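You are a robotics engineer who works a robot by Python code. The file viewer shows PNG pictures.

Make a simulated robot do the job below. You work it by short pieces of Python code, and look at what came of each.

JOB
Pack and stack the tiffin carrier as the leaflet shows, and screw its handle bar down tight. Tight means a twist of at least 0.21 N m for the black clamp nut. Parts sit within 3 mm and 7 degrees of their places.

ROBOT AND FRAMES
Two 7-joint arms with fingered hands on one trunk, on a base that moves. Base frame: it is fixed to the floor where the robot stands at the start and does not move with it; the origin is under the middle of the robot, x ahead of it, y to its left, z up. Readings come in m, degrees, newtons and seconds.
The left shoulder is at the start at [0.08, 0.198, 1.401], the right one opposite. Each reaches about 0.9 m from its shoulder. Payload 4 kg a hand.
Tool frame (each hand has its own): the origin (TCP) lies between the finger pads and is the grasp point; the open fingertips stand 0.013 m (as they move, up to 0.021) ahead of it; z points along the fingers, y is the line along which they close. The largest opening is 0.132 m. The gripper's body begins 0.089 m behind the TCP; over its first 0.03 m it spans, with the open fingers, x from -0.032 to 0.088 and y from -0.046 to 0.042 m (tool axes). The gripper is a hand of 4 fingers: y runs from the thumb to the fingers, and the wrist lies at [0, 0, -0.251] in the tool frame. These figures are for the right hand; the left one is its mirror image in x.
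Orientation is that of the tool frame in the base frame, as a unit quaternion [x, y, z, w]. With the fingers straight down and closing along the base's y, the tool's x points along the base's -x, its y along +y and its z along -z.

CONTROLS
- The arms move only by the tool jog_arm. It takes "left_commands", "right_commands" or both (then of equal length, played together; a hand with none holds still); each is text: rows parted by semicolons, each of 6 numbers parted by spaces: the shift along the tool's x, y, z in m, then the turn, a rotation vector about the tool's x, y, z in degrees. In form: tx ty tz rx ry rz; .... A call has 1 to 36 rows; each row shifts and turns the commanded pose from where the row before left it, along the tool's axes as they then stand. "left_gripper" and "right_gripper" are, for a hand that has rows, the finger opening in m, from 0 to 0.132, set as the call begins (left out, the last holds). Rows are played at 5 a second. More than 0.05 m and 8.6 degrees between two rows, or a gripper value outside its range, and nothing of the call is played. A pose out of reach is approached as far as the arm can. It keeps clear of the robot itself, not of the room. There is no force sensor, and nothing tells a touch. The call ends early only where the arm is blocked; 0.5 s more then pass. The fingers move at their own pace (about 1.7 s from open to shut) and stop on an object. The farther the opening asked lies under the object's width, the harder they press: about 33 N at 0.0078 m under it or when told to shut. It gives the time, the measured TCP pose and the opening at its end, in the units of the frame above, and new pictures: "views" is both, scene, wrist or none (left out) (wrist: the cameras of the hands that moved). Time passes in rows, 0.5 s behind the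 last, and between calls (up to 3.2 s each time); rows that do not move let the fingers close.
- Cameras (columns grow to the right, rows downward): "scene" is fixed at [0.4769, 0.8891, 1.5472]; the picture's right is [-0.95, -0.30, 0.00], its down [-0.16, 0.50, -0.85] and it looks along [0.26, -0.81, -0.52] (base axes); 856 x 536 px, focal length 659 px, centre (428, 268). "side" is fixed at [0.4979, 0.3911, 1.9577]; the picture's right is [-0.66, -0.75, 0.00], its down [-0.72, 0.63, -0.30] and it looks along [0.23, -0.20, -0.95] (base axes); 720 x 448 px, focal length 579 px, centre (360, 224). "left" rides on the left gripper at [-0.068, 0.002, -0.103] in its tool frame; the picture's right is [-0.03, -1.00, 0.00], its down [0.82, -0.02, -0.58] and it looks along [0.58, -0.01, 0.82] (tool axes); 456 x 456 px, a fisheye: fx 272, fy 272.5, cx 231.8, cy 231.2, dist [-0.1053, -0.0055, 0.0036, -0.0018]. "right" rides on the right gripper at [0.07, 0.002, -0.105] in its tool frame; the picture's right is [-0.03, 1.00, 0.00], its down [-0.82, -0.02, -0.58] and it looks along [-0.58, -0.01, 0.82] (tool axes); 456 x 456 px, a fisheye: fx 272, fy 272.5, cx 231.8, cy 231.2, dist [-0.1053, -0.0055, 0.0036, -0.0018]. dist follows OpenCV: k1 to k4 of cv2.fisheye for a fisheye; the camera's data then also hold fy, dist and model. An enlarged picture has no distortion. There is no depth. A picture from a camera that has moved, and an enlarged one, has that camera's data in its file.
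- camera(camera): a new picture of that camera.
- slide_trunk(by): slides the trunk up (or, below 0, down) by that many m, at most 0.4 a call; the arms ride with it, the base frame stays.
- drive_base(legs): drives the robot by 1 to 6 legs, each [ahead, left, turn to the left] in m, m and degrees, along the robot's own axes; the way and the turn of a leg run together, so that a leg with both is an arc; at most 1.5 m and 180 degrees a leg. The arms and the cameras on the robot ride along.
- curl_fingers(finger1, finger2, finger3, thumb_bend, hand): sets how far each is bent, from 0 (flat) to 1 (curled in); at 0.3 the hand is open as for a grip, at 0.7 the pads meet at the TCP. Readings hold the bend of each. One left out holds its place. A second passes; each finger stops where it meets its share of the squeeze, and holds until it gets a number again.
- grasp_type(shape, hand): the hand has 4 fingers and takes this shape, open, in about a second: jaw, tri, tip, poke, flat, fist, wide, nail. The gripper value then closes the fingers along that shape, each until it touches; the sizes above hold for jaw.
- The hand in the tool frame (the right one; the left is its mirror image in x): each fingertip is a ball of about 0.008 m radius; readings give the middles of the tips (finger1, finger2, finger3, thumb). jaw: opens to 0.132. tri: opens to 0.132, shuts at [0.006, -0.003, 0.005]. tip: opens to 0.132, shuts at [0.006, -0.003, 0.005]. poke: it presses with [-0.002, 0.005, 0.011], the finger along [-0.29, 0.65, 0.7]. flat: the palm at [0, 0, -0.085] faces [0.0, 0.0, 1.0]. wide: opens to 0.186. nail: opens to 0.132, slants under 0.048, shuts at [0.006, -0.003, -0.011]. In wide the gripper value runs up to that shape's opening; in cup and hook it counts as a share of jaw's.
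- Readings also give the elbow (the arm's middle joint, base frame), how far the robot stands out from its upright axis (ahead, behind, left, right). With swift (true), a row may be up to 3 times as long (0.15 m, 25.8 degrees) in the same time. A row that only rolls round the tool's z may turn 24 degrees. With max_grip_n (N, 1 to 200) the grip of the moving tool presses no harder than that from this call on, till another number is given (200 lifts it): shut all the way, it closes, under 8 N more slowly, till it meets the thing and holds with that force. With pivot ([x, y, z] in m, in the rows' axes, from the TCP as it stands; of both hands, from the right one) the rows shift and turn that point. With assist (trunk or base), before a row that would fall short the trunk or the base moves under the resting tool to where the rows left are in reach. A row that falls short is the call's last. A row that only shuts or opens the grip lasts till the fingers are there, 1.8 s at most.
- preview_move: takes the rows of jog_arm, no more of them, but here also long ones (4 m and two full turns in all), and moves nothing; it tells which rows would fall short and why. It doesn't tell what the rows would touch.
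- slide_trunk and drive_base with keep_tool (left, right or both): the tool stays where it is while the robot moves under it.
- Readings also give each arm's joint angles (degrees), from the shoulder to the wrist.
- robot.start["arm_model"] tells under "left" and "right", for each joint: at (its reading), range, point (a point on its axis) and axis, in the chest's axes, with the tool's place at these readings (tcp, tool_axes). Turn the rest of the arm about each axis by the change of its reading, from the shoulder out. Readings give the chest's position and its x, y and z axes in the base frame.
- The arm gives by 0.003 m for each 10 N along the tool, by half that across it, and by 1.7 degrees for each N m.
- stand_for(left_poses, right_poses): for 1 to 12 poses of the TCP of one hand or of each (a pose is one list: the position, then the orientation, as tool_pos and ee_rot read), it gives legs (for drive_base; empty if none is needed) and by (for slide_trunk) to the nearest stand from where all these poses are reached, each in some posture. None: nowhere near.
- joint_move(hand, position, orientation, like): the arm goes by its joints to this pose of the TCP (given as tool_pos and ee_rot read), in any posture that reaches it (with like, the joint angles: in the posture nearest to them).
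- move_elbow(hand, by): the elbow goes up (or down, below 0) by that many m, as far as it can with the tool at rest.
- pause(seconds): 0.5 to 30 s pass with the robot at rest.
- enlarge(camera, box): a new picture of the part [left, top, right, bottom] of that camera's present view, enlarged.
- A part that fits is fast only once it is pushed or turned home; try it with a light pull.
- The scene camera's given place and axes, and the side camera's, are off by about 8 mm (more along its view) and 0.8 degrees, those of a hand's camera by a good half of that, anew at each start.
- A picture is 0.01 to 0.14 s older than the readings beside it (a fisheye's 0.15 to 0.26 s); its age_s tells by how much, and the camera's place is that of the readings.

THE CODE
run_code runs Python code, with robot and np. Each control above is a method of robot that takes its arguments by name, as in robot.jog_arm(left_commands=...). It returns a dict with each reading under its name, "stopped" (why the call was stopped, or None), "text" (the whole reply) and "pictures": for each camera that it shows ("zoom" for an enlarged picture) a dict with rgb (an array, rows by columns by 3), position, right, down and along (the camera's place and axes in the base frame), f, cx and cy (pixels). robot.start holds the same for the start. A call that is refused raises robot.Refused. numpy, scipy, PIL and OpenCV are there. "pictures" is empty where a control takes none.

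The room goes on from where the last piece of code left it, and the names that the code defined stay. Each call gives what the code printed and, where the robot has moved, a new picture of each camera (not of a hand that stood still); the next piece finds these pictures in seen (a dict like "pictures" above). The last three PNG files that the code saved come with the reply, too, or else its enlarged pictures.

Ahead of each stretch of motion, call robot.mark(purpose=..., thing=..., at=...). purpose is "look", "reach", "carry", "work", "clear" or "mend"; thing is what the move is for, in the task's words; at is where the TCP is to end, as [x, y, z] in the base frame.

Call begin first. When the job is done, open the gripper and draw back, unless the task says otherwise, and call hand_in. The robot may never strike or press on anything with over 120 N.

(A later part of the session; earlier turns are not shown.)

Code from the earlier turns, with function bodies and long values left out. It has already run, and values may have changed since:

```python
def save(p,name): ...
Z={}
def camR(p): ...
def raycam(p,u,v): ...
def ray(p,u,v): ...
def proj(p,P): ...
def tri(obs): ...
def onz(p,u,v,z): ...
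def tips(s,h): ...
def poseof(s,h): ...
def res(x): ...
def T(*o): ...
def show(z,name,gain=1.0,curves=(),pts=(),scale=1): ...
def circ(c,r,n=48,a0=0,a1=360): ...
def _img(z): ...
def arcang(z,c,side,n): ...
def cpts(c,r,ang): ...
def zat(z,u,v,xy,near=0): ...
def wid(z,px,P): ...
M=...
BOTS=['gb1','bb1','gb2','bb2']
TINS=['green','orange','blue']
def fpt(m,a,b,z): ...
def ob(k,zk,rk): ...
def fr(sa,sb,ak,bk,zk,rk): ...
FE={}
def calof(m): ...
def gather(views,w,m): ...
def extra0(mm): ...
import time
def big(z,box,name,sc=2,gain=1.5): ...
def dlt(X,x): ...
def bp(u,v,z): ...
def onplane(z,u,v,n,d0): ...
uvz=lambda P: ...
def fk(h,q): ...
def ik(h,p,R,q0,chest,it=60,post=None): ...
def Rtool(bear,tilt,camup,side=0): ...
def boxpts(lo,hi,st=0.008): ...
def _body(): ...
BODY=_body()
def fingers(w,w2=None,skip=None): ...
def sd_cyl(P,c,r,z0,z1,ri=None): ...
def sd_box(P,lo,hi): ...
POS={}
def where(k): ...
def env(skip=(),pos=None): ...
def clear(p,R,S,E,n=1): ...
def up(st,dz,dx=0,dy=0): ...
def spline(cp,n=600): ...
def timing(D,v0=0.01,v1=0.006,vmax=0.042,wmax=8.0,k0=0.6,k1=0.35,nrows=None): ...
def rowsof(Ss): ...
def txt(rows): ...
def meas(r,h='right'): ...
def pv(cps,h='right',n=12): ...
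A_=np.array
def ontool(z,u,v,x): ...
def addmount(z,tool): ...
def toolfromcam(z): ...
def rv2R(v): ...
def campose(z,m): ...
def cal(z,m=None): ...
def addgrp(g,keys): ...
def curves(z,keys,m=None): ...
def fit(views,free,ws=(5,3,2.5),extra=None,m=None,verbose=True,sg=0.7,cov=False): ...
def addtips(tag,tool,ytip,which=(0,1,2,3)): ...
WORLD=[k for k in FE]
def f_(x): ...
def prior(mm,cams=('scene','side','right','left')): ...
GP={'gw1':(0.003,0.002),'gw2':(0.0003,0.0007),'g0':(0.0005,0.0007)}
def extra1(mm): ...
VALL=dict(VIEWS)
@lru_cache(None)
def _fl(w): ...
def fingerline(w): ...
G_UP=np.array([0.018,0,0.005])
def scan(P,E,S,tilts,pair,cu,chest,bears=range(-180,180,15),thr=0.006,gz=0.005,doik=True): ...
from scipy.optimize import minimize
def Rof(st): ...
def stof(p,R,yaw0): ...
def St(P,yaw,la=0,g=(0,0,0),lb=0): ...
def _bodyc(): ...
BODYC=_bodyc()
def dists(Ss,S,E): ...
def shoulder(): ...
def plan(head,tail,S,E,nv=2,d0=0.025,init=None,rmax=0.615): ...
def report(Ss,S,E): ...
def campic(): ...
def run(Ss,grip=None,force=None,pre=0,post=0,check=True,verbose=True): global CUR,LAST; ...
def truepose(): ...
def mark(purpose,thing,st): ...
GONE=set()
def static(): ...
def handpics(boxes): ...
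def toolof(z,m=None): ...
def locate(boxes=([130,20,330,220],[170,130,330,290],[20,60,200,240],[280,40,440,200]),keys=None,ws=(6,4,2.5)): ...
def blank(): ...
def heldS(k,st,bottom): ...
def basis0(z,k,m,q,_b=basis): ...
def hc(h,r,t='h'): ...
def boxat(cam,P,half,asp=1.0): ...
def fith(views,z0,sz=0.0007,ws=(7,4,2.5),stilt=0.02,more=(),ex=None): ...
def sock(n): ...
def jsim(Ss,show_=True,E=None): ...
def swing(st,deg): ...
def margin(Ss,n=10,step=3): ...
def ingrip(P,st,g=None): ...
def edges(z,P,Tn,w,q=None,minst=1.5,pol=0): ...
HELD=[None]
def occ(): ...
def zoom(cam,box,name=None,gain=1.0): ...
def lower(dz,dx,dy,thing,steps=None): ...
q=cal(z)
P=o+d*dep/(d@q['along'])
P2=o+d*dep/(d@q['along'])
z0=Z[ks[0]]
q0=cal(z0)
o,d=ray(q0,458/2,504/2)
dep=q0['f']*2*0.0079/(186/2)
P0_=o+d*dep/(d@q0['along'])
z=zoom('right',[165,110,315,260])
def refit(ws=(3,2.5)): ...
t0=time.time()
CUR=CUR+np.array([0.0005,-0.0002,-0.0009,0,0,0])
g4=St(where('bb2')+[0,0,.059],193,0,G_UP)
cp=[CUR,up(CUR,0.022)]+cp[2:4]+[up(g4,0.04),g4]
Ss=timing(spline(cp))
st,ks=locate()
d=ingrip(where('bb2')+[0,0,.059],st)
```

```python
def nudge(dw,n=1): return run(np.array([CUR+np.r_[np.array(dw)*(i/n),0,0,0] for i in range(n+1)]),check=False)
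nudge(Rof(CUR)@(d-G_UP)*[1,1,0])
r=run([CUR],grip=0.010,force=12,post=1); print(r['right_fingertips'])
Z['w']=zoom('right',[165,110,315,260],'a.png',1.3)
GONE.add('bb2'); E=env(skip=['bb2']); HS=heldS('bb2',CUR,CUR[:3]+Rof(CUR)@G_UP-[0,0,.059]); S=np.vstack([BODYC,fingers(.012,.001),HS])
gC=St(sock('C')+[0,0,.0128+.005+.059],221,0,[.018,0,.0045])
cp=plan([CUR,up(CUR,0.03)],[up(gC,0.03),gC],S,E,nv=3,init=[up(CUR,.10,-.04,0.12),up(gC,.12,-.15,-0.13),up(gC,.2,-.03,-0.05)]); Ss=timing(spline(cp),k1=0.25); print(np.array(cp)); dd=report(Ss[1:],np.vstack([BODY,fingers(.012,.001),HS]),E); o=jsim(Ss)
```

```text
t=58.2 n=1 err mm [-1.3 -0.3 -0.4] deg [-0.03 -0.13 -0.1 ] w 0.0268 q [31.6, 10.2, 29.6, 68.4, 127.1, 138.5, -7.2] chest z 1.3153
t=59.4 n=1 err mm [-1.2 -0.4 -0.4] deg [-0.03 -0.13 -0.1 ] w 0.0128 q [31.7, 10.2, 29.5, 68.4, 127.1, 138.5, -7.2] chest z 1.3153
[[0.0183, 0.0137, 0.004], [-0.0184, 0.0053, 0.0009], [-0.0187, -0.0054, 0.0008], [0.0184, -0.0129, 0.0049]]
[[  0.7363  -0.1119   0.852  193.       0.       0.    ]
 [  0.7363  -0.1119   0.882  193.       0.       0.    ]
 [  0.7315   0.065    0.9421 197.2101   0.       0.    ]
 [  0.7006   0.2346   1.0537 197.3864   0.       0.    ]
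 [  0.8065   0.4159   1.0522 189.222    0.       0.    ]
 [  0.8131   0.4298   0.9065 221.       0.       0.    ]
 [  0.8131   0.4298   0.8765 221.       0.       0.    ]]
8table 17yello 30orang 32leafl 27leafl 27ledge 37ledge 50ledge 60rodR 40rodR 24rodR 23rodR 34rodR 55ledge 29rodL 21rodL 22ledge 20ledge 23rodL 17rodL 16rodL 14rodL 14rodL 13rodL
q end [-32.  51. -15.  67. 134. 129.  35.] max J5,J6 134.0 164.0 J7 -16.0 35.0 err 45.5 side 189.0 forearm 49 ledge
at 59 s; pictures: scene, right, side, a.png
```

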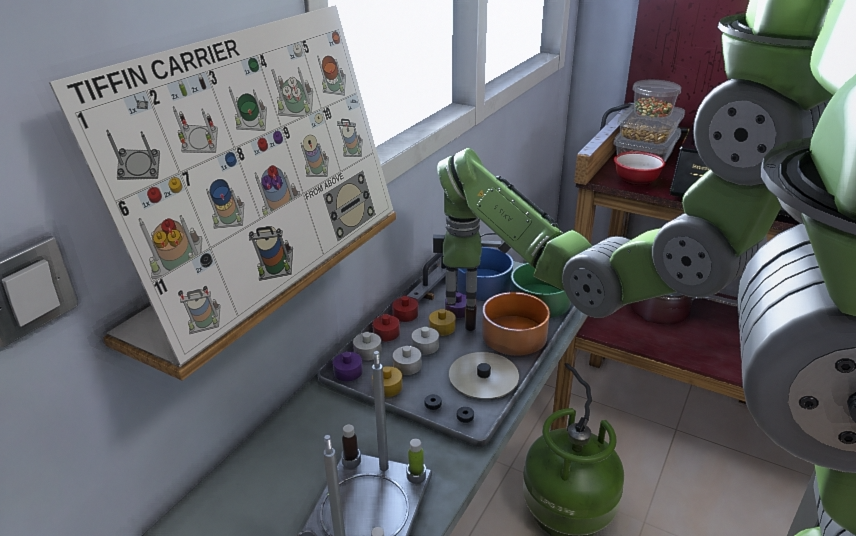

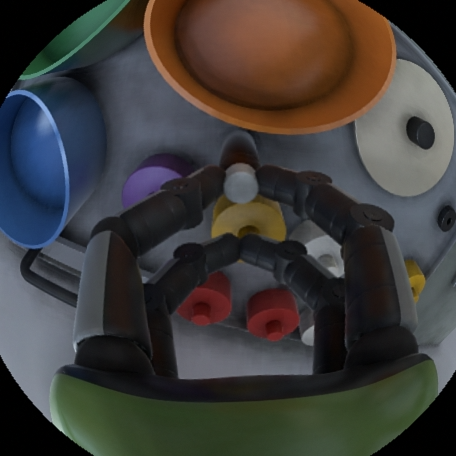

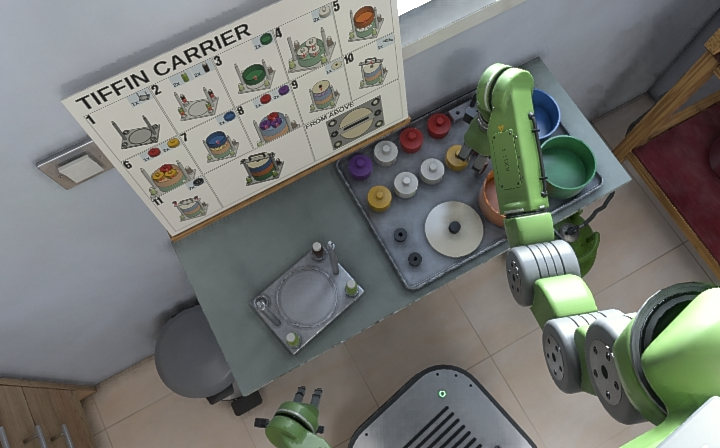

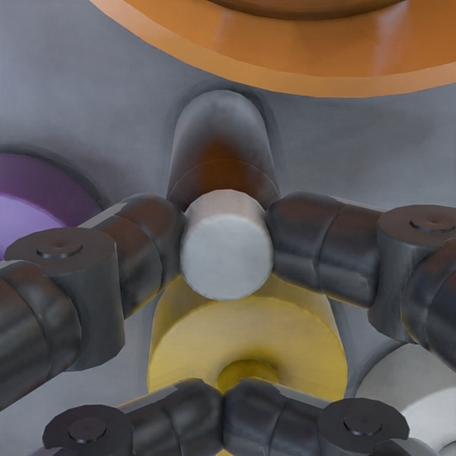

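```python
def bend(D,l=0.295):
    sh=shoulder(); out=[]
    for st in D:
        zt=Rof(st)[:,2]; w=st[:3]-0.251*zt-sh; d=np.linalg.norm(w); r=np.hypot(w[0],w[1]); ll=max(l,d-0.30)
        a=np.arctan2(w[2],r)+np.arccos(np.clip((d*d+.307**2-ll*ll)/(2*d*.307),-1,1)); f=np.r_[w[:2]/r*np.cos(a),np.sin(a)]
        out.append(np.degrees(np.arccos(f@zt)))
    return np.array(out)
def plan(head,tail,S,E,nv=2,d0=0.025,init=None,rmax=0.62,bmax=113,l=0.295,it=30):
    a,b=head[-1],tail[0]; sc=np.array([1,1,1,400,400,400.]); sh=shoulder()
    d_a=dists(head,S,E).min(1); d_b=dists(tail,S,E).min(1)
    la_=np.linalg.norm((a-head[0])/sc)*.7; lb_=np.linalg.norm((b-tail[-1])/sc)*.7
    def cps(x): return list(head)+list(x.reshape(nv,6)*sc)+list(tail)
    lock=np.allclose(a[4:],b[4:],atol=1.5) and HELD[0] is not False
    def full(y):
        y=y.reshape(nv,-1)
        return np.c_[y,np.array([a[4:]+(b[4:]-a[4:])*(i+1)/(nv+1) for i in range(nv)])/400].ravel() if lock else y.ravel()
    def cost(y):
        c=cps(full(y)); D=spline(c,46)
        ea=np.linalg.norm((D-head[0])/sc,axis=1); eb=np.linalg.norm((D-tail[-1])/sc,axis=1)
        want=np.minimum(d0,np.minimum(d_a[:,None]+0.25*np.maximum(ea-la_,0),d_b[:,None]+0.25*np.maximum(eb-lb_,0)))
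        pen=np.maximum(want-dists(D,S,E),0); W=np.array([st[:3]-0.251*Rof(st)[:,2] for st in D])
        dc=np.diff(np.array(c)/sc,axis=0)
        return np.linalg.norm(np.diff(D/sc,axis=0),axis=1).sum()+1.0*(dc**2).sum()+300*(pen**2).sum()+100*(np.maximum(np.linalg.norm(W-sh,axis=1)-rmax,0)**2).sum()+2e-3*(np.maximum(bend(D,l)-bmax,0)**2).sum()
    inits=[init] if init is not None else [[up(a+(b-a)*(i+1)/(nv+1),dz,dx) for i in range(nv)] for dz,dx in((0.02,0),(0.06,-.10),(0.12,-.03))]
    ys=[(np.array(v)/sc)[:,:4 if lock else 6].ravel() for v in inits]; ys.sort(key=cost)
    so=minimize(cost,ys[0],method='L-BFGS-B',options=dict(maxiter=it,eps=1e-4,maxfun=900))
    return cps(full(so.x))
I=[A_([.70,.0,.93,190,0,0]),A_([.63,.30,.94,183,0,0]),A_([.72,.342,.94,181,0,0]),A_([.815,.345,.93,190,0,0])]
cp=plan([CUR,up(CUR,0.04)],[up(gC,0.015),gC],S,E,nv=4,init=I); Ss=timing(spline(cp),k1=0.2,vmax=0.036); print(np.array(cp)); dd=report(Ss[1:],np.vstack([BODY,fingers(.012,.001),HS]),E); o=jsim(Ss); print(bend(Ss).max())
assert dd>0.006 and o[:,7].max()<1
mark('carry','brown bottle',gC); run(Ss)
b=CUR[:3]+Rof(CUR)@[.018,0,.0045]-[0,0,.059]; M.update(hx=b[0],hy=b[1],hz=b[2],htx=0,hty=0)
st,ks=locate(([165,80,315,230],[130,20,330,220],[30,40,230,240]),keys=[k for k in static() if k.startswith(('sock','ring','rod'))])
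show(Z[ks[0]],'b.png',1.3,curves(Z[ks[0]],['hb.cap','hb.bot','sockC.ro','sockC.ri']),scale=2)
Z['d5']=zoom('side',boxat('side',b,38,1.6))
```

```text
[[  0.7363  -0.1119   0.852  193.       0.       0.    ]
 [  0.7363  -0.1119   0.892  193.       0.       0.    ]
 [  0.7226   0.0614   0.8906 189.3984   0.       0.    ]
 [  0.6727   0.2164   0.8993 184.4129   0.       0.    ]
 [  0.6732   0.3421   0.9013 191.7145   0.       0.    ]
 [  0.814    0.3385   0.9441 159.0605   0.       0.    ]
 [  0.8131   0.4298   0.8915 221.       0.       0.    ]
 [  0.8131   0.4298   0.8765 221.       0.       0.    ]]
9table 16orang 27orang 30lidk 24leafl 30lidk 33lidk 28nut2 31nut2 41table 32rodR 25gb1 30gb1 28rodR 20rodR 17rodL 22rodL 21ledge 21ledge 18rodL 15rodL 13rodL 13rodL 12rodL 12rodL 12rodL 13rodL 13rodL
q end [-32.  46.  -6.  62. 134. 129.  35.] max J5,J6 134.0 161.0 J7 -11.0 55.0 err 0.2 side 192.0 forearm 49 ledge
113.16941518948431
t=66.2 n=28 err mm [2.7 0.3 0.7] deg [-0.04  0.15  0.07] w 0.0105 q [-31.8, 36.8, 14.9, 48.8, 136.2, 124.9, 37.3] chest z 1.3197
n 498 median 0.64 inl 0.62
cam off [ 0.1 -0.4  0.2  0.2  1.   0.3] seen-cmd mm [2.1 0.1 0.4] [-0.06  0.08  0.03]
at 66 s; pictures: scene, right, side, b.png
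```

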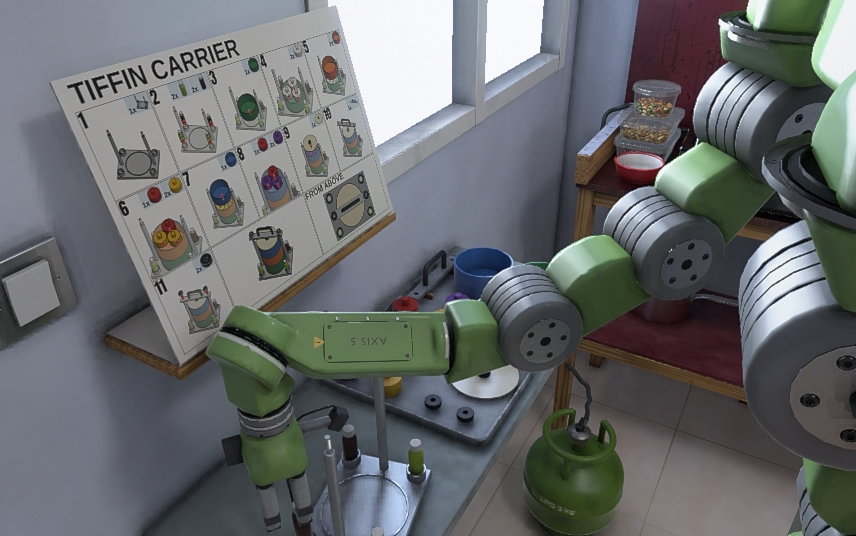

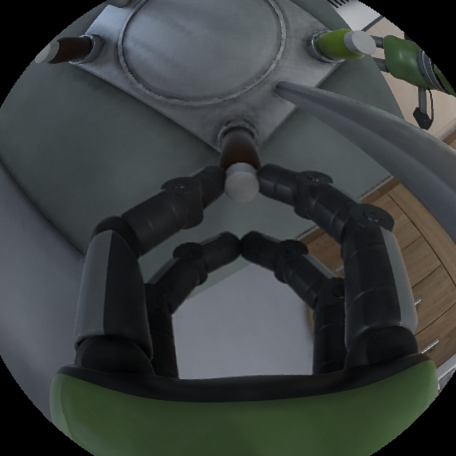

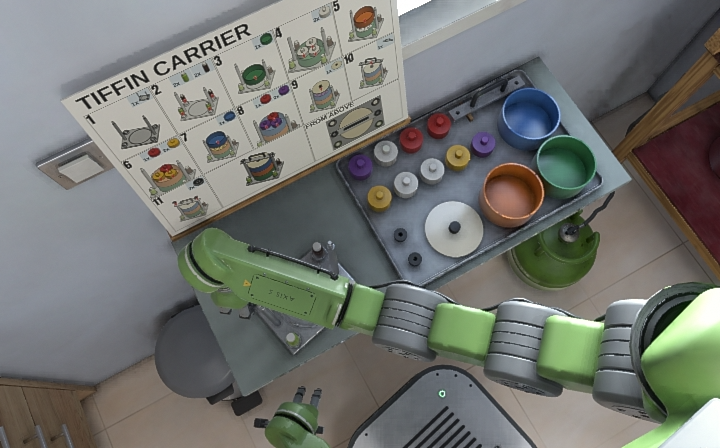

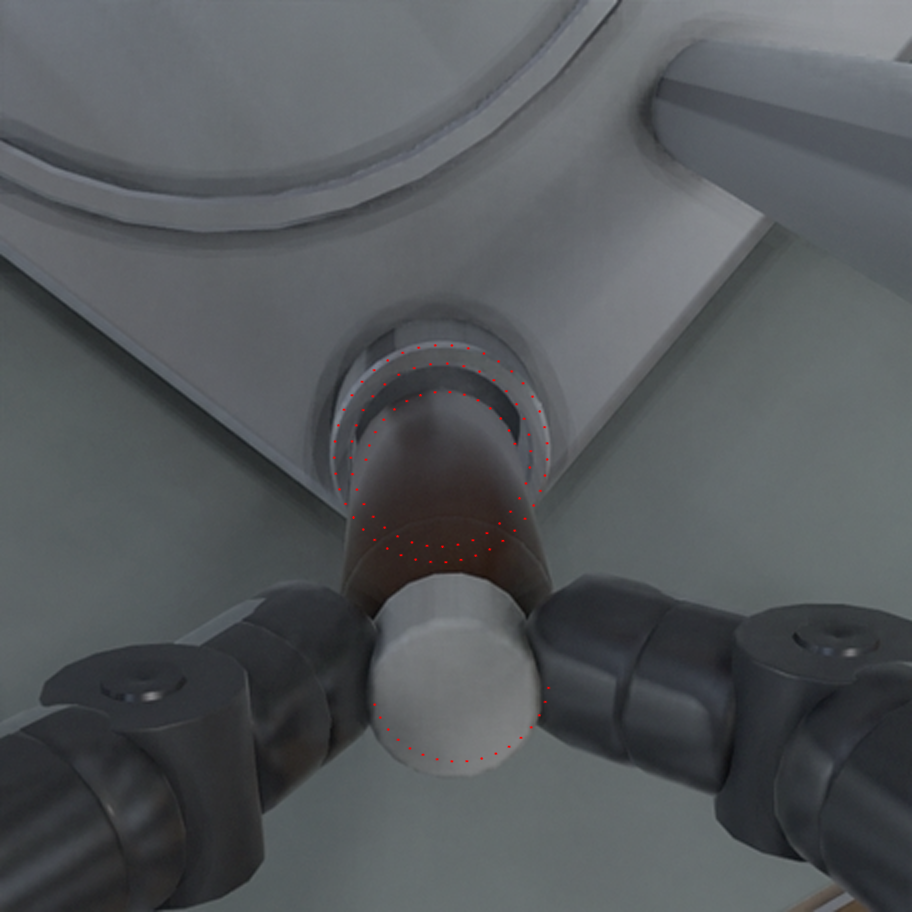

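```python
lower(0.0178,-0.0007,-0.0002,'brown bottle')
z=zoom('right',[165,80,315,230],'a.png',1.3)
POS['bb2']=sock('C')
for w in(0.132,):
    S=np.vstack([BODY,fingers(w)])
    for k,sk in(('green',[]),('orange',['green']),('blue',['green','orange'])):
        E_=env(skip=[k]+sk+(['white1','white2','white3'] if k!='green' else [])+(['yellow1','yellow2','red1'] if k=='blue' else []))
        print(k,[(y,*clear(where(k)+[0,0,.0572-.009+.005],Rof([0,0,0,y,0,0]),S,E_,1)) for y in []],' '.join(f"{y}:{clear(where(k)+[0,0,.0572-.009+.005],Rof([0,0,0,y,0,0]),S,E_)[0]*1000:.0f}" for y in range(90,360,10)))
    for i in range(3):
        E_=env(skip=TINS); p=fpt(M,0,0,M['ring_z']-.003+i*.054+.0572-.004)
        print('place',i,' '.join(f"{y}:{clear(p,Rof([0,0,0,y,0,0]),S,E_)[0]*1000:.0f}" for y in range(90,360,10)))
```

```text
t=67.9 n=5 err mm [ 1.9 -1.1  0. ] deg [-0.04  0.11 -0.04] w 0.0119 q [-31.7, 37.0, 12.8, 48.4, 138.4, 121.2, 39.4] chest z 1.3197
green [] 90:-5 100:-7 110:-7 120:3 130:0 140:-9 150:-8 160:-8 170:-10 180:-7 190:-9 200:-5 210:5 220:-1 230:-10 240:-6 250:-6 260:-9 270:-5 280:-7 290:-7 300:3 310:0 320:-9 330:-8 340:-8 350:-10
orange [] 90:32 100:38 110:36 120:38 130:36 140:35 150:35 160:35 170:35 180:35 190:35 200:36 210:38 220:37 230:32 240:32 250:35 260:32 270:32 280:38 290:36 300:38 310:36 320:35 330:35 340:35 350:35
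blue [] 90:3 100:4 110:7 120:12 130:19 140:20 150:18 160:18 170:19 180:17 190:19 200:24 210:26 220:21 230:10 240:3 250:3 260:6 270:3 280:4 290:7 300:12 310:19 320:20 330:18 340:18 350:19
place 0 90:-6 100:-8 110:5 120:6 130:-2 140:-0 150:3 160:-6 170:-10 180:3 190:-8 200:-8 210:2 220:1 230:-3 240:4 250:7 260:-6 270:-6 280:-8 290:5 300:6 310:-2 320:-0 330:3 340:-6 350:-10
place 1 90:-3 100:-5 110:8 120:20 130:22 140:16 150:6 160:-6 170:-10 180:3 190:-8 200:-8 210:3 220:14 230:21 240:22 250:10 260:-3 270:-3 280:-5 290:8 300:20 310:22 320:16 330:6 340:-6 350:-10
place 2 90:49 100:49 110:46 120:37 130:28 140:17 150:6 160:-6 170:-10 180:3 190:-8 200:-8 210:4 220:15 230:26 240:35 250:44 260:49 270:49 280:49 290:46 300:37 310:28 320:17 330:6 340:-6 350:-10
at 68 s; pictures: scene, right, side, a.png
```

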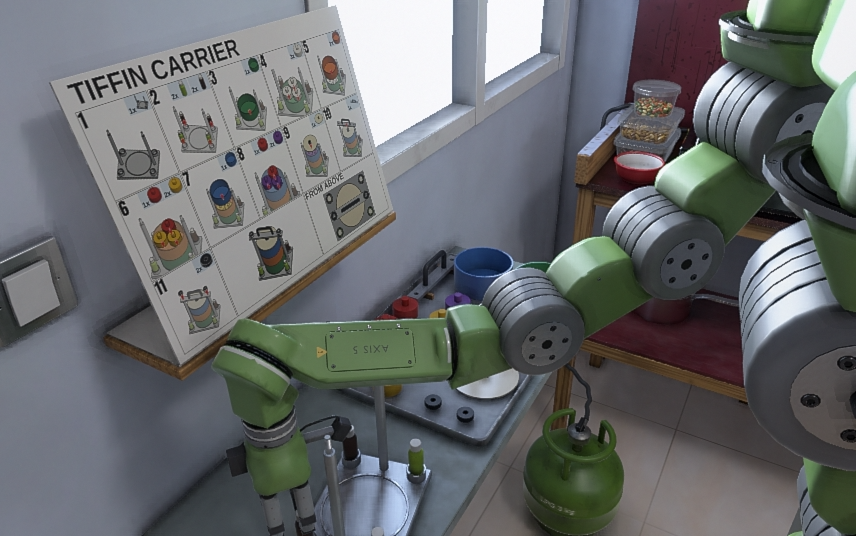

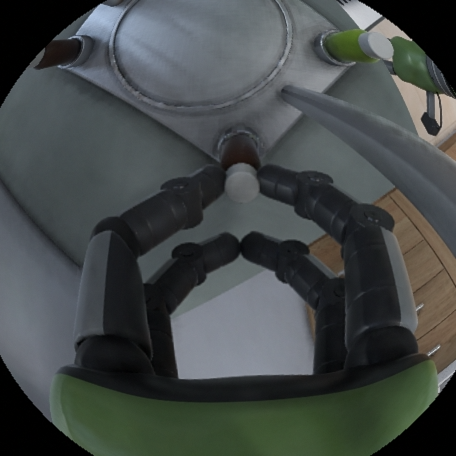

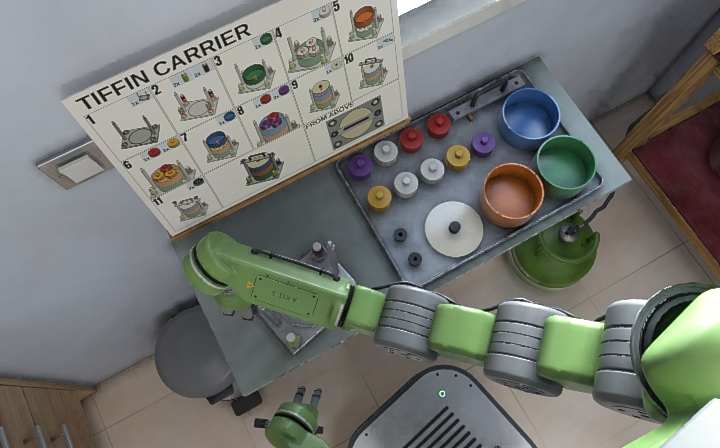

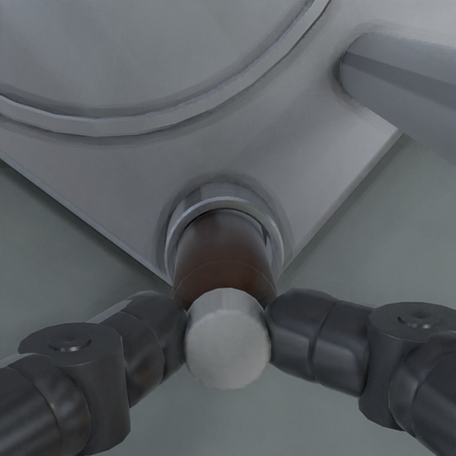

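```python
TG=0.0572-0.011   # grip height on a tin
G_C=np.array([0,0,0.005])
gT=St(where('green')+[0,0,TG],213,0,G_C); hov=up(gT,0.028)
S=np.vstack([BODYC,fingers(.026)]);E=env()
I=[cp[5],cp[4],A_([.64,.25,.92,195,0,0]),A_([.62,-.05,.92,205,0,0])]
cp2=plan([CUR,up(CUR,0.025)],[up(hov,0.02),hov],S,E,nv=4,init=I); Ss=timing(spline(cp2),v0=0.007,k0=0.25,vmax=0.04,v1=0.008)
k=next(i for i,s_ in enumerate(Ss) if s_[1]<0.16); print(k,len(Ss))
d1=report(Ss[:k+1],np.vstack([BODY,fingers(.026)]),E); d2=report(Ss[k:],np.vstack([BODY,fingers(.128)]),E); o=jsim(Ss); t=margin(Ss,5); print(t)
assert d1>0.002 and d2>0.008 and 'short' not in t
mark('clear','brown bottle',Ss[k]); run([CUR],grip=0.026,post=1)
Sa=timing(Ss[:k+1],v0=0.007,k0=0.25,vmax=0.04,v1=0.025,k1=0.8); run(Sa)
Sb=timing(Ss[k:],v0=0.025,vmax=0.04,v1=0.008); mark('reach','green tin',gT); run(Sb,grip=0.129)
GONE|=set(BOTS)
st,ks=locate(([130,20,330,220],[130,130,330,330],[30,60,230,260],[230,60,430,260])); VALL.update({k:static() for k in ks}); GP[Z[ks[0]]['grp']]=(0.0006,0.0009); blank()
```

```text
20 34
4bb2 5bb2 7bb2 11bb2 12rodL 13rodL 14rodL 15rodL 18rodL 23rodL 24ledge 23ledge 30ledge 11rodR 23rodL 35rodR 34gb1 32gb1 27gb1 36gb1 60nut2
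27gb1 56lidk 60lidk 41orang 42orang 44orang 45orang 42orang 38orang 33green 28green 23green 18green 13green
q end [ 55.   3.  45.  58. 129. 135. -48.] max J5,J6 139.0 161.0 J7 -49.0 80.0 err 0.2 side 158.0 forearm 47 ledge
path rows 25: every row is in reach
t=69.4 n=1 err mm [ 1.9 -1.3 -0.4] deg [-0.04  0.11 -0.04] w 0.025 q [-31.7, 36.9, 12.8, 48.4, 138.5, 121.1, 39.5] chest z 1.3197
t=74.4 n=20 err mm [ 0.6  2.2 -2.2] deg [ 0.12  0.34 -0.11] w 0.0255 q [-4.9, -30.2, 57.6, 85.4, 120.4, 147.2, 35.6] chest z 1.3148
t=77.6 n=13 err mm [ 1.7 -0.3 -0.5] deg [-0.37  0.03  0.11] w 0.1285 q [54.8, -2.1, 58.7, 46.6, 133.4, 129.6, -43.9] chest z 1.3144
n 446 median 0.15 inl 0.94
cam off [-1.2 -0.4 -0.4 -0.   0.1  1.1] seen-cmd mm [ 1.   0.9 -2.1] [-0.3   0.18  0.21]
at 78 s; pictures: scene, right, side, n.png
```

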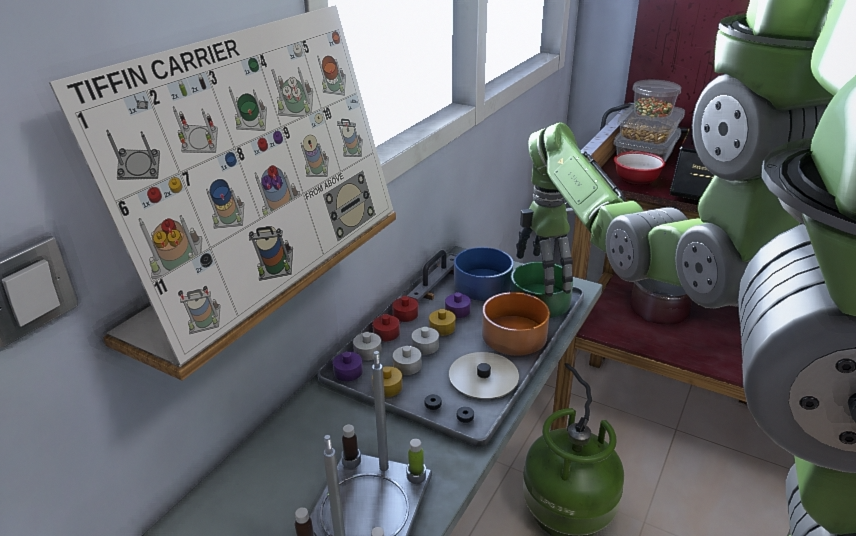

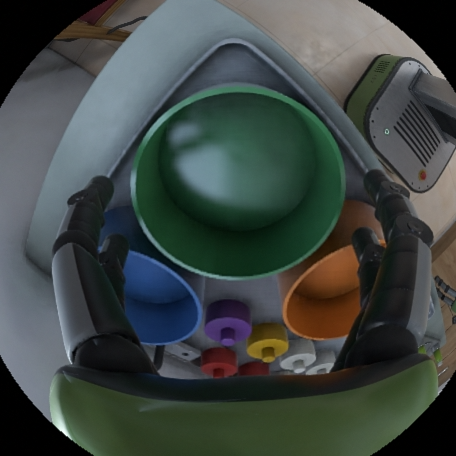

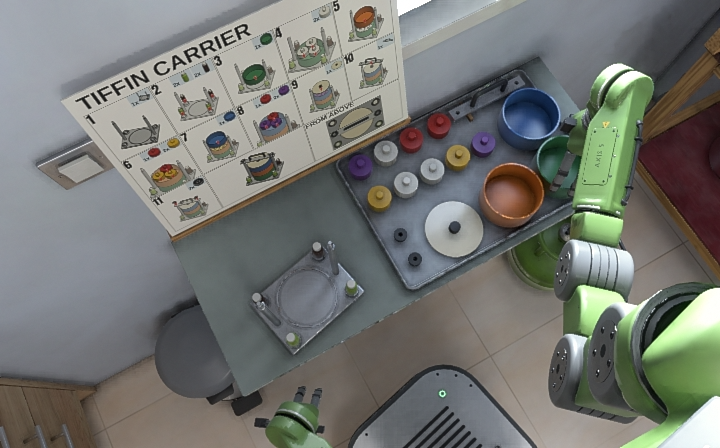

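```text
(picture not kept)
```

```python
def descend(target,st,n=4):
    e=target-(st-CUR)*[1,1,1,0,0,0]; h=CUR[2]-e[2]
    fr=[0.7,0.38,0.14] if n==4 else [0.55,0.2]
    Ss=[CUR]+[np.r_[e[:2]+(CUR[:2]-e[:2])*max(0,f-0.45),e[2]+h*f,e[3:]] for f in fr]+[e]
    return run(np.array(Ss),check=False)
descend(gT,st)
r=run([CUR],grip=0.105,force=22,post=1); print(r['right_fingertips'])
M.update(hx=M['green_x'],hy=M['green_y'],hz=M['ztray'],htx=0,hty=0)
TH=M['tin_z']-M['ztray']; print(TH)
FE['ht.ro']=(hc(TH,'tin_ro'),'all',1);FE['ht.ri']=(hc(TH,'tin_ri'),'all',-1)
GONE.add('green')
g,ks=handpics(([130,40,330,240],[130,150,330,350],[60,100,260,300],[220,100,420,300]))
gk=[g+str(i) for i in range(6)]; gex=lambda g:(lambda mm:[mm[g+str(i)]/(0.001 if i<3 else 0.0015) for i in range(6)])
Z['s']=zoom('scene',boxat('scene',where('green')+[0,0,.04],45,1.6))
hb=fith({**{k:['ht.ro','ht.ri'] for k in ks},'s':['ht.ro','ht.ri']},M['ztray'],sz=0.001,more=gk,ex=gex(g),stilt=0.01); print((hb-where('green'))*1000)
p,R=toolof(Z[ks[0]]); inh=R.T@(hb-p); print('in hand',inh*1000)
show(Z['s'],'a.png',1.4,curves(Z['s'],['ht.ro']))
```

```text
t=79.4 n=4 err mm [ 0.1  1.  -0. ] deg [-0.37  0.03  0.11] w 0.1285 q [55.0, -1.3, 54.4, 47.2, 136.4, 124.8, -41.2] chest z 1.3144
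t=80.5 n=1 err mm [ 0.2  0.7 -0.4] deg [-0.23  0.06  0.22] w 0.1161 q [55.0, -1.2, 54.5, 47.1, 136.3, 125.0, -41.3] chest z 1.3144
[[0.018, 0.0632, 0.007], [-0.0184, 0.0633, 0.0067], [-0.018, -0.0626, 0.0079], [0.0189, -0.0627, 0.0069]]
0.05733494968471464
[('ht.ro', 27, 0.5), ('ht.ri', 38, 0.16), ('ht.ro', 30, 0.11), ('ht.ri', 39, 0.08), ('ht.ro', 35, 0.2), ('ht.ri', 42, 0.11), ('ht.ro', 33, 0.12), ('ht.ri', 38, 0.11), ('ht.ro', 42, 0.1), ('ht.ri', 42, 0.09)]
sd mm [np.float64(0.6), np.float64(0.9), np.float64(0.5), np.float64(9.5), np.float64(9.5), np.float64(0.2), np.float64(0.7), np.float64(0.5), np.float64(1.2), np.float64(1.2), np.float64(1.5)] tilt deg [-0.  0.]
[-0.43    0.4802 -0.0571]
in hand [-0.0912 -0.031  53.164 ]
at 81 s; pictures: scene, right, side, a.png
```

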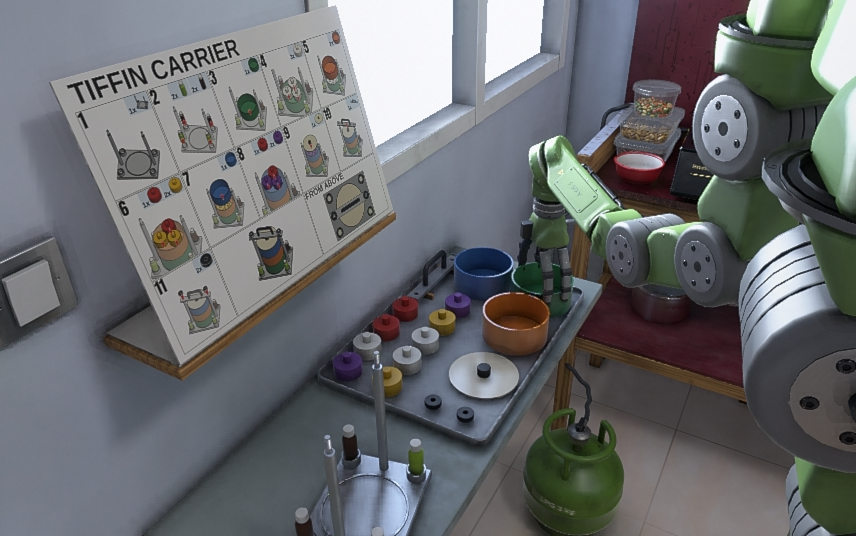

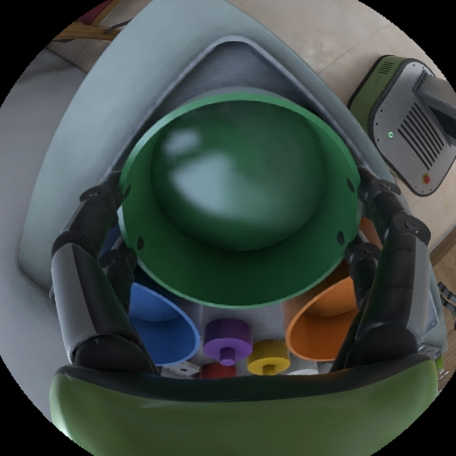

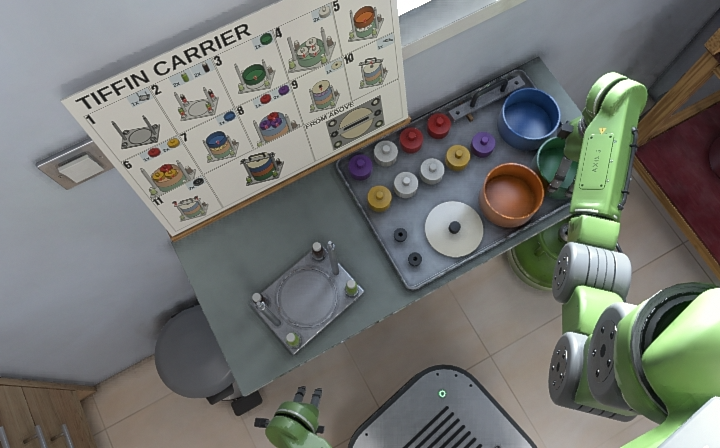

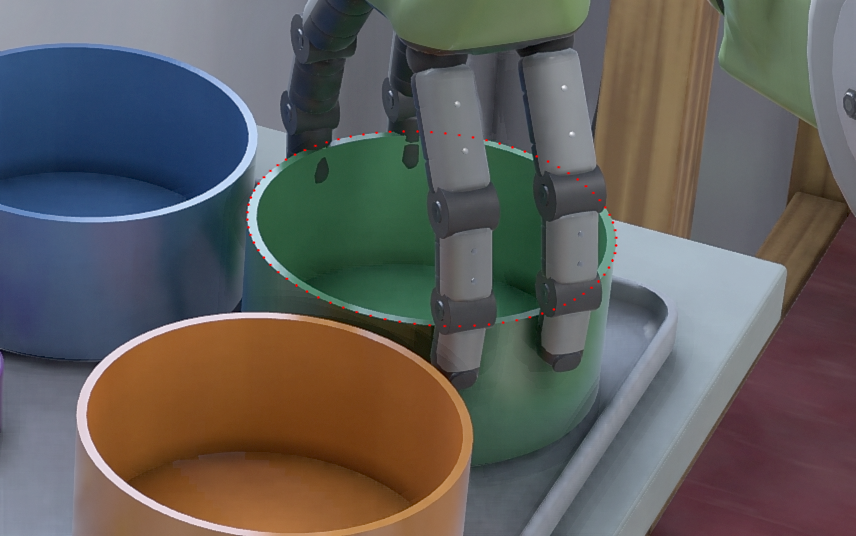

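```python
E=env(skip=['green']); HS=heldS('green',CUR,CUR[:3]+Rof(CUR)@inh); Sf=np.vstack([BODY,fingers(.113),HS])
tgt=St(fpt(M,0,0,M['ring_z']+0.006),246,0,inh); hi=up(tgt,0.075)
cp=[CUR,up(CUR,0.05),up(CUR,0.09),np.r_[0.60,0.05,hi[2],228,0,0],np.r_[0.60,0.30,hi[2],240,0,0],up(hi,0,-0.11,-0.002),up(hi,0,-0.04,-0.0007),hi,up(tgt,0.03),tgt]
Ss=timing(spline(cp),k1=0.14,vmax=0.04,v1=0.005,k0=0.4); dd=report(Ss,Sf,E); o=jsim(Ss); print(len(Ss)); print(dists(spline(cp,200),Sf,E).min(1).round(4)[[4,5]],list(E)[4:6])
assert dd>0.0025 and o[:,7].max()<1
mark('carry','green tin',tgt); run(Ss)
def heldfit(keys,inh,boxes,world,hs=55,side=True,hz=0.03,ws=(7,4,2.5),stilt=0.01):
    b=CUR[:3]+Rof(CUR)@inh; M.update(hx=b[0],hy=b[1],hz=b[2],htx=0,hty=0)
    g,ks=handpics(boxes); gk=[g+str(i) for i in range(6)]
    Z['s']=zoom('scene',boxat('scene',b+[0,0,hz],hs,1.6)); V_={**{k:keys+world for k in ks},'s':keys}
    if side: Z['d']=zoom('side',boxat('side',b+[0,0,hz],hs*.85,1.6)); V_['d']=keys
    hb=fith(V_,b[2],sz=0.0012,more=gk,ex=gex(g),stilt=stilt,ws=ws); p,R=toolof(Z[ks[0]]); print('in hand',(R.T@(hb-p)*1000).round(1),'vs cmd',((hb-b)*1000).round(1)); return hb,ks
hb,ks=heldfit(['ht.ro','ht.ri'],inh,([130,40,330,240],[130,150,330,350],[60,100,260,300],[220,100,420,300]),[],side=False)
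print((hb-fpt(M,0,0,M['ring_z']))*1000)
show(Z['s'],'a.png',1.4,curves(Z['s'],['ht.ro','ring.ro']))
```

```text
3table 8blue 8blue 9blue 27orang 33orang 35orang 35orang 35orang 35orang 35orang 56orang 74lidk 80nut2 75gb1 52gb1 38gb1 34gb1 36gb1 30gb1 24gb1 18rodR 19rodR 13rodL 10rodL 10rodR 10rodL 10rodL 10rodR 10rodR 10rodR 10rodR 10rodR
q end [-27.   4.  44.  58. 131. 133.   2.] max J5,J6 136.0 156.0 J7 -54.0 2.0 err 0.2 side 132.0 forearm 65 rodR
33
[0.01   0.0101] ['rodR', 'rodL']
Traceback (most recent call last):
  File "code65", line 7, in <module>
    mark('carry','green tin',tgt); run(Ss)
                                   ~~~^^^^
  File "code38", line 58, in run
    t=robot.preview_move(right_commands=txt(rows[:36]))['text']; assert 'short' not in t,t
                                                                        ^^^^^^^^^^^^^^^^
AssertionError: right hand would fall short: row 10, 11, 12, 13, 14, 15, 16, 17 (row 10: the arm would meet the robot's body; short by 0.028 m and 1.0 degrees; another posture of the arm reaches the last pose; with assist the robot looks for a place from which the rows are in reach)
right fingertips at the last pose, as now bent (base frame): [[0.686, 0.351, 0.847], [0.7, 0.384, 0.847], [0.816, 0.333, 0.847], [0.8, 0.299, 0.847]]
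at 81 s; pictures: scene, side
```

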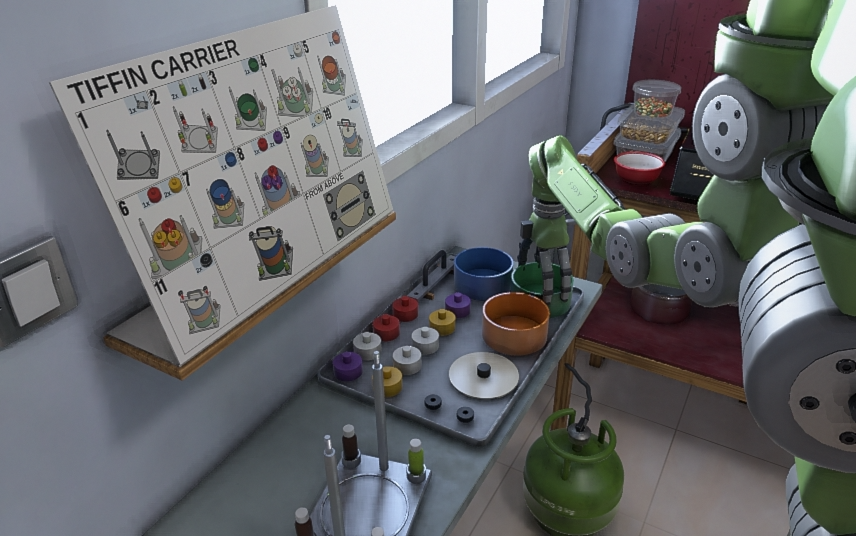

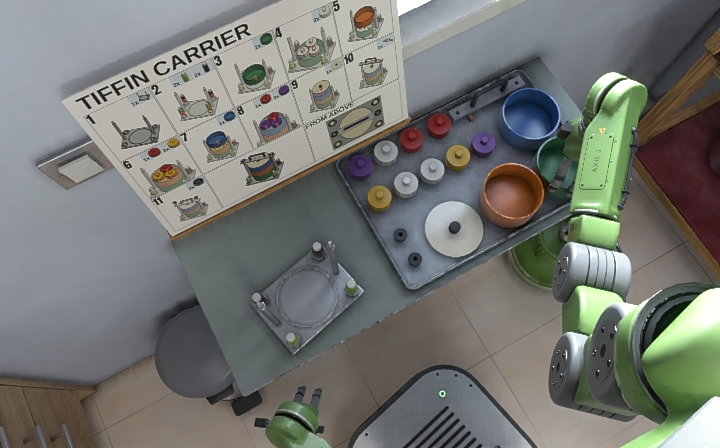

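```python
print(o[7:12,:4].round(0))
def selfok(o): 
    bad=(o[:,0]>3)&(o[:,1]<-24); print('worst J2 at J1>3:',o[o[:,0]>3,1].min().round(0) if (o[:,0]>3).any() else None); return not bad.any()
cp=[CUR,up(CUR,0.05),up(CUR,0.09),np.r_[0.76,-0.12,hi[2],222,0,0],np.r_[0.725,0.09,hi[2],232,0,0],np.r_[0.60,0.27,hi[2],242,0,0],up(hi,0,-0.11,-0.002),up(hi,0,-0.04,-0.0007),hi,up(tgt,0.03),tgt]
Ss=timing(spline(cp),k1=0.14,vmax=0.04,v1=0.005,k0=0.4); dd=report(Ss,Sf,E); o=jsim(Ss); print(len(Ss))
assert dd>0.0025 and o[:,7].max()<1 and selfok(o)
mark('carry','green tin',tgt); run(Ss)
def heldfit(keys,inh,boxes,world,hs=55,side=True,hz=0.03,ws=(7,4,2.5),stilt=0.01):
    b=CUR[:3]+Rof(CUR)@inh; M.update(hx=b[0],hy=b[1],hz=b[2],htx=0,hty=0)
    g,ks=handpics(boxes); gk=[g+str(i) for i in range(6)]
    Z['s']=zoom('scene',boxat('scene',b+[0,0,hz],hs,1.6)); V_={**{k:keys+world for k in ks},'s':keys}
    if side: Z['d']=zoom('side',boxat('side',b+[0,0,hz],hs*.85,1.6)); V_['d']=keys
    hb=fith(V_,b[2],sz=0.0012,more=gk,ex=gex(g),stilt=stilt,ws=ws); p,R=toolof(Z[ks[0]]); print('in hand',(R.T@(hb-p)*1000).round(1),'vs cmd',((hb-b)*1000).round(1)); return hb,ks
RODL=[k for k in WORLD if k.startswith('rod') and '.l' in k]
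TB=([130,40,330,240],[130,150,330,350],[60,100,260,300],[220,100,420,300])
hb,ks=heldfit(['ht.ro','ht.ri'],inh,TB,[])
print((hb-fpt(M,0,0,M['ring_z']))*1000)
show(Z['s'],'a.png',1.4,curves(Z['s'],['ht.ro','ring.ro']));show(Z['d'],'b.png',1.4,curves(Z['d'],['ht.ro','ring.ro']))
```

```text
[[ 42. -34.  85.  62.]
 [ 37. -41.  86.  68.]
 [ 31. -46.  86.  74.]
 [ 25. -51.  86.  79.]
 [ 17. -54.  85.  83.]]
3table 8blue 8blue 9blue 29orang 34orang 35orang 35orang 34orang 34orang 36orang 22leafl 26ledge 34ledge 55ledge 64gb1 38gb1 25gb1 22gb1 26gb1 29gb1 28gb1 24gb1 18rodR 19rodR 13rodL 10rodL 10rodR 10rodL 10rodL 10rodL 10rodL 10rodR 10rodL 10rodR
q end [-27.   4.  43.  58. 131. 133.   2.] max J5,J6 136.0 156.0 J7 -51.0 2.0 err 0.2 side 186.0 forearm 51 leaflet
35
worst J2 at J1>3: -27.0
Traceback (most recent call last):
  File "code66", line 7, in <module>
    assert dd>0.0025 and o[:,7].max()<1 and selfok(o)
           ^^^^^^^^^^^^^^^^^^^^^^^^^^^^^^^^^^^^^^^^^^
AssertionError
at 81 s; pictures: none, as the robot has not moved
```

```python
def selfok(o):
    a=0.168*np.sin(np.radians(o[:,1])); x=0.079+a*np.cos(np.radians(o[:,0])); y=0.198+a*np.sin(np.radians(o[:,0]))
    bad=((x<0.0)&(y<0.19))|((x<0.018)&(y<0.175))|(y<0.155)&(a<0)
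    if bad.any(): print('trunk:',np.c_[x,y][bad].round(3).tolist())
    return not bad.any()
assert selfok(o)
mark('carry','green tin',tgt); run(Ss)
def heldfit(keys,inh,boxes,world,hs=55,side=True,hz=0.03,ws=(7,4,2.5),stilt=0.01):
    b=CUR[:3]+Rof(CUR)@inh; M.update(hx=b[0],hy=b[1],hz=b[2],htx=0,hty=0)
    g,ks=handpics(boxes); gk=[g+str(i) for i in range(6)]
    Z['s']=zoom('scene',boxat('scene',b+[0,0,hz],hs,1.6)); V_={**{k:keys+world for k in ks},'s':keys}
    if side: Z['d']=zoom('side',boxat('side',b+[0,0,hz],hs*.85,1.6)); V_['d']=keys
    hb=fith(V_,b[2],sz=0.0012,more=gk,ex=gex(g),stilt=stilt,ws=ws); p,R=toolof(Z[ks[0]]); print('in hand',(R.T@(hb-p)*1000).round(1),'vs cmd',((hb-b)*1000).round(1)); return hb,ks
RODL=[k for k in WORLD if k.startswith('rod') and '.l' in k]
TB=([130,40,330,240],[130,150,330,350],[60,100,260,300],[220,100,420,300])
hb,ks=heldfit(['ht.ro','ht.ri'],inh,TB,[])
print((hb-fpt(M,0,0,M['ring_z']))*1000)
show(Z['s'],'a.png',1.4,curves(Z['s'],['ht.ro','ring.ro']));show(Z['d'],'b.png',1.4,curves(Z['d'],['ht.ro','ring.ro']))
```

```text
t=88.6 n=34 err mm [0.8 2.1 0.2] deg [-0.08  0.1  -0.06] w 0.1151 q [-26.8, 0.6, 51.7, 50.5, 133.8, 128.7, 4.9] chest z 1.3154
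[('ht.ro', 13, 1.48), ('ht.ri', 26, 1.61), ('ht.ro', 7, 0.58), ('ht.ri', 35, 1.69), ('ht.ro', 15, 0.82), ('ht.ri', 31, 1.86), ('ht.ro', 15, 0.24), ('ht.ri', 39, 1.23), ('ht.ro', 18, 0.19), ('ht.ri', 28, 0.45), ('ht.ro', 13, 0.24), ('ht.ri', 23, 0.36)]
sd mm [np.float64(0.6), np.float64(0.6), np.float64(0.2), np.float64(9.5), np.float64(9.5), np.float64(0.2), np.float64(0.2), np.float64(0.3), np.float64(1.4), np.float64(1.4), np.float64(1.5)] tilt deg [-0. -0.]
in hand [ 2.3  2.  51. ] vs cmd [ 0.7  1.2 -1.4]
[0.6848 1.2333 4.592 ]
at 89 s; pictures: scene, right, side, a.png, b.png
```

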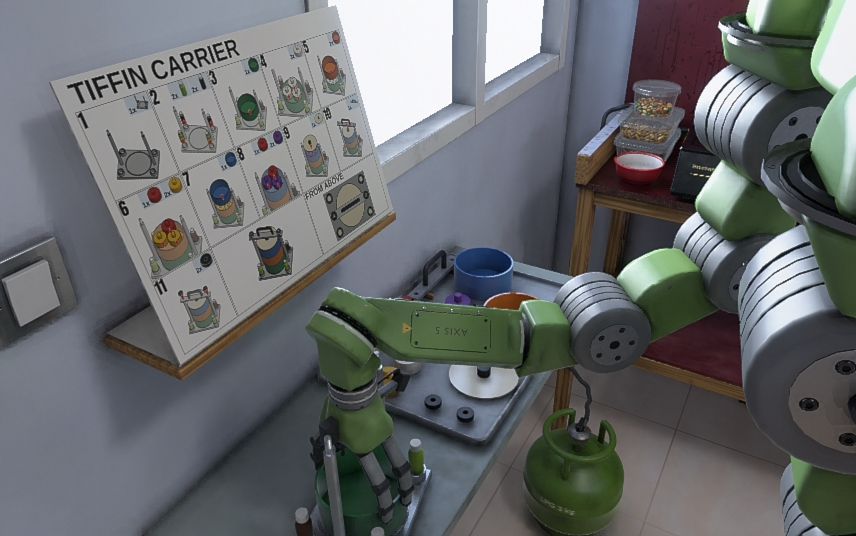

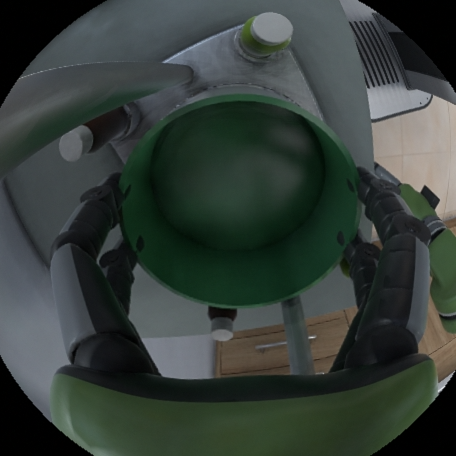

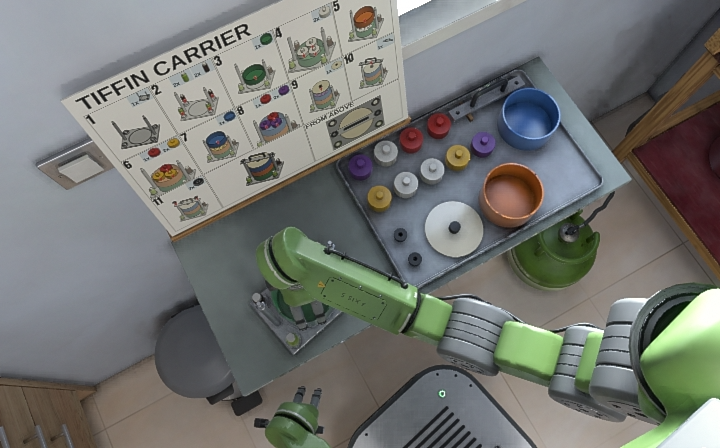

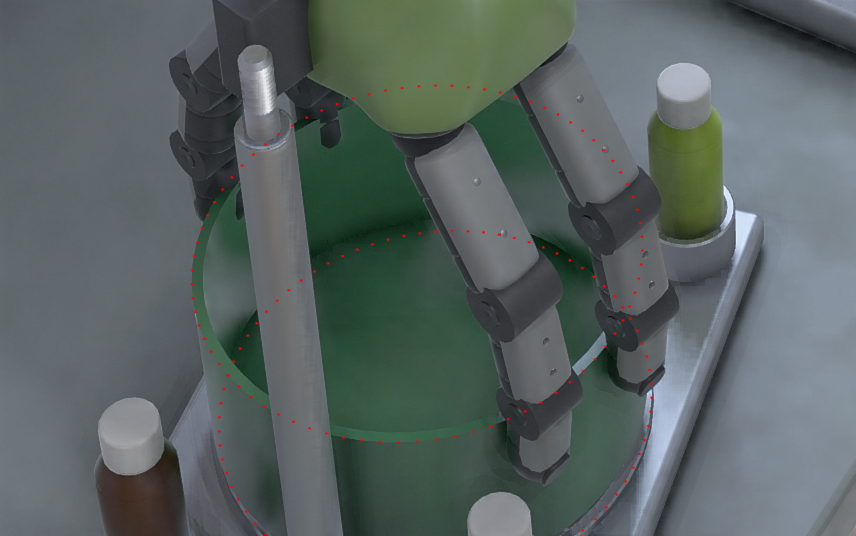

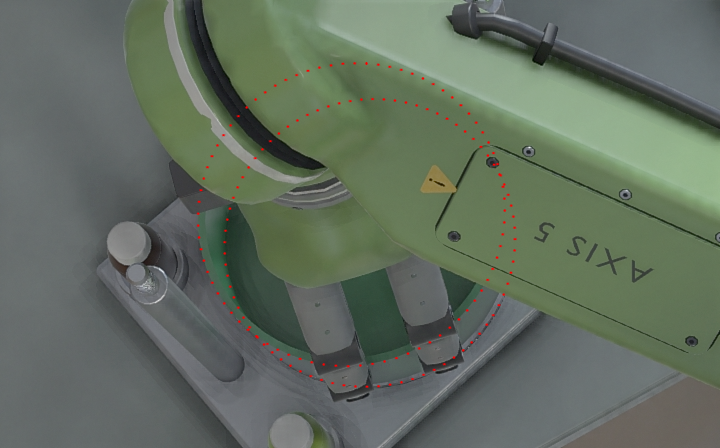

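```python
FE['ht.ro']=(hc(TH,'tin_ro'),'all',0);FE['ht.ri']=(hc(TH,'tin_ri'),'all',0)
hb=fith({'s':['ht.ro','ht.ri'],'d':['ht.ro','ht.ri']},M['hz'],sz=0.001,ws=(3,2.5),stilt=0.003); off=hb-fpt(M,0,0,M['ring_z']); print(off*1000)
assert np.hypot(*off[:2])<0.003
dz=off[2]+0.0032
lower(dz,-off[0],-off[1],'green tin',steps=[dz-0.001,dz-0.003,0.003,0.001])
M.update(hx=M['fx'],hy=M['fy'],hz=M['ring_z']-0.003)
Z['s']=zoom('scene',boxat('scene',hb+[0,0,.03],55,1.6));Z['d']=zoom('side',boxat('side',hb+[0,0,.03],47,1.6))
hb=fith({'s':['ht.ro','ht.ri'],'d':['ht.ro','ht.ri']},M['hz'],sz=0.002,ws=(6,3,2.5),stilt=0.003); print((hb-fpt(M,0,0,M['ring_z']))*1000)
show(Z['s'],'a.png',1.4,curves(Z['s'],['ht.ro']))
```

```text
[('ht.ro', 30, 0.41), ('ht.ri', 37, 0.56), ('ht.ro', 26, 0.39), ('ht.ri', 24, 0.13)]
sd mm [np.float64(0.2), np.float64(0.2), np.float64(0.2), np.float64(3.0), np.float64(3.0)] tilt deg [ 0. -0.]
[0.9058 1.1676 4.4199]
t=90.1 n=5 err mm [0.3 0.8 1.3] deg [0.01 0.06 0.1 ] w 0.115 q [-26.6, 0.6, 50.8, 50.8, 134.6, 127.7, 5.4] chest z 1.3143
[('ht.ro', 33, 0.41), ('ht.ri', 36, 0.45), ('ht.ro', 25, 0.35), ('ht.ri', 24, 0.24)]
sd mm [np.float64(0.2), np.float64(0.2), np.float64(0.2), np.float64(3.0), np.float64(3.0)] tilt deg [-0.  0.]
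[ 0.094   0.1039 -0.3144]
at 90 s; pictures: scene, right, side, a.png
```

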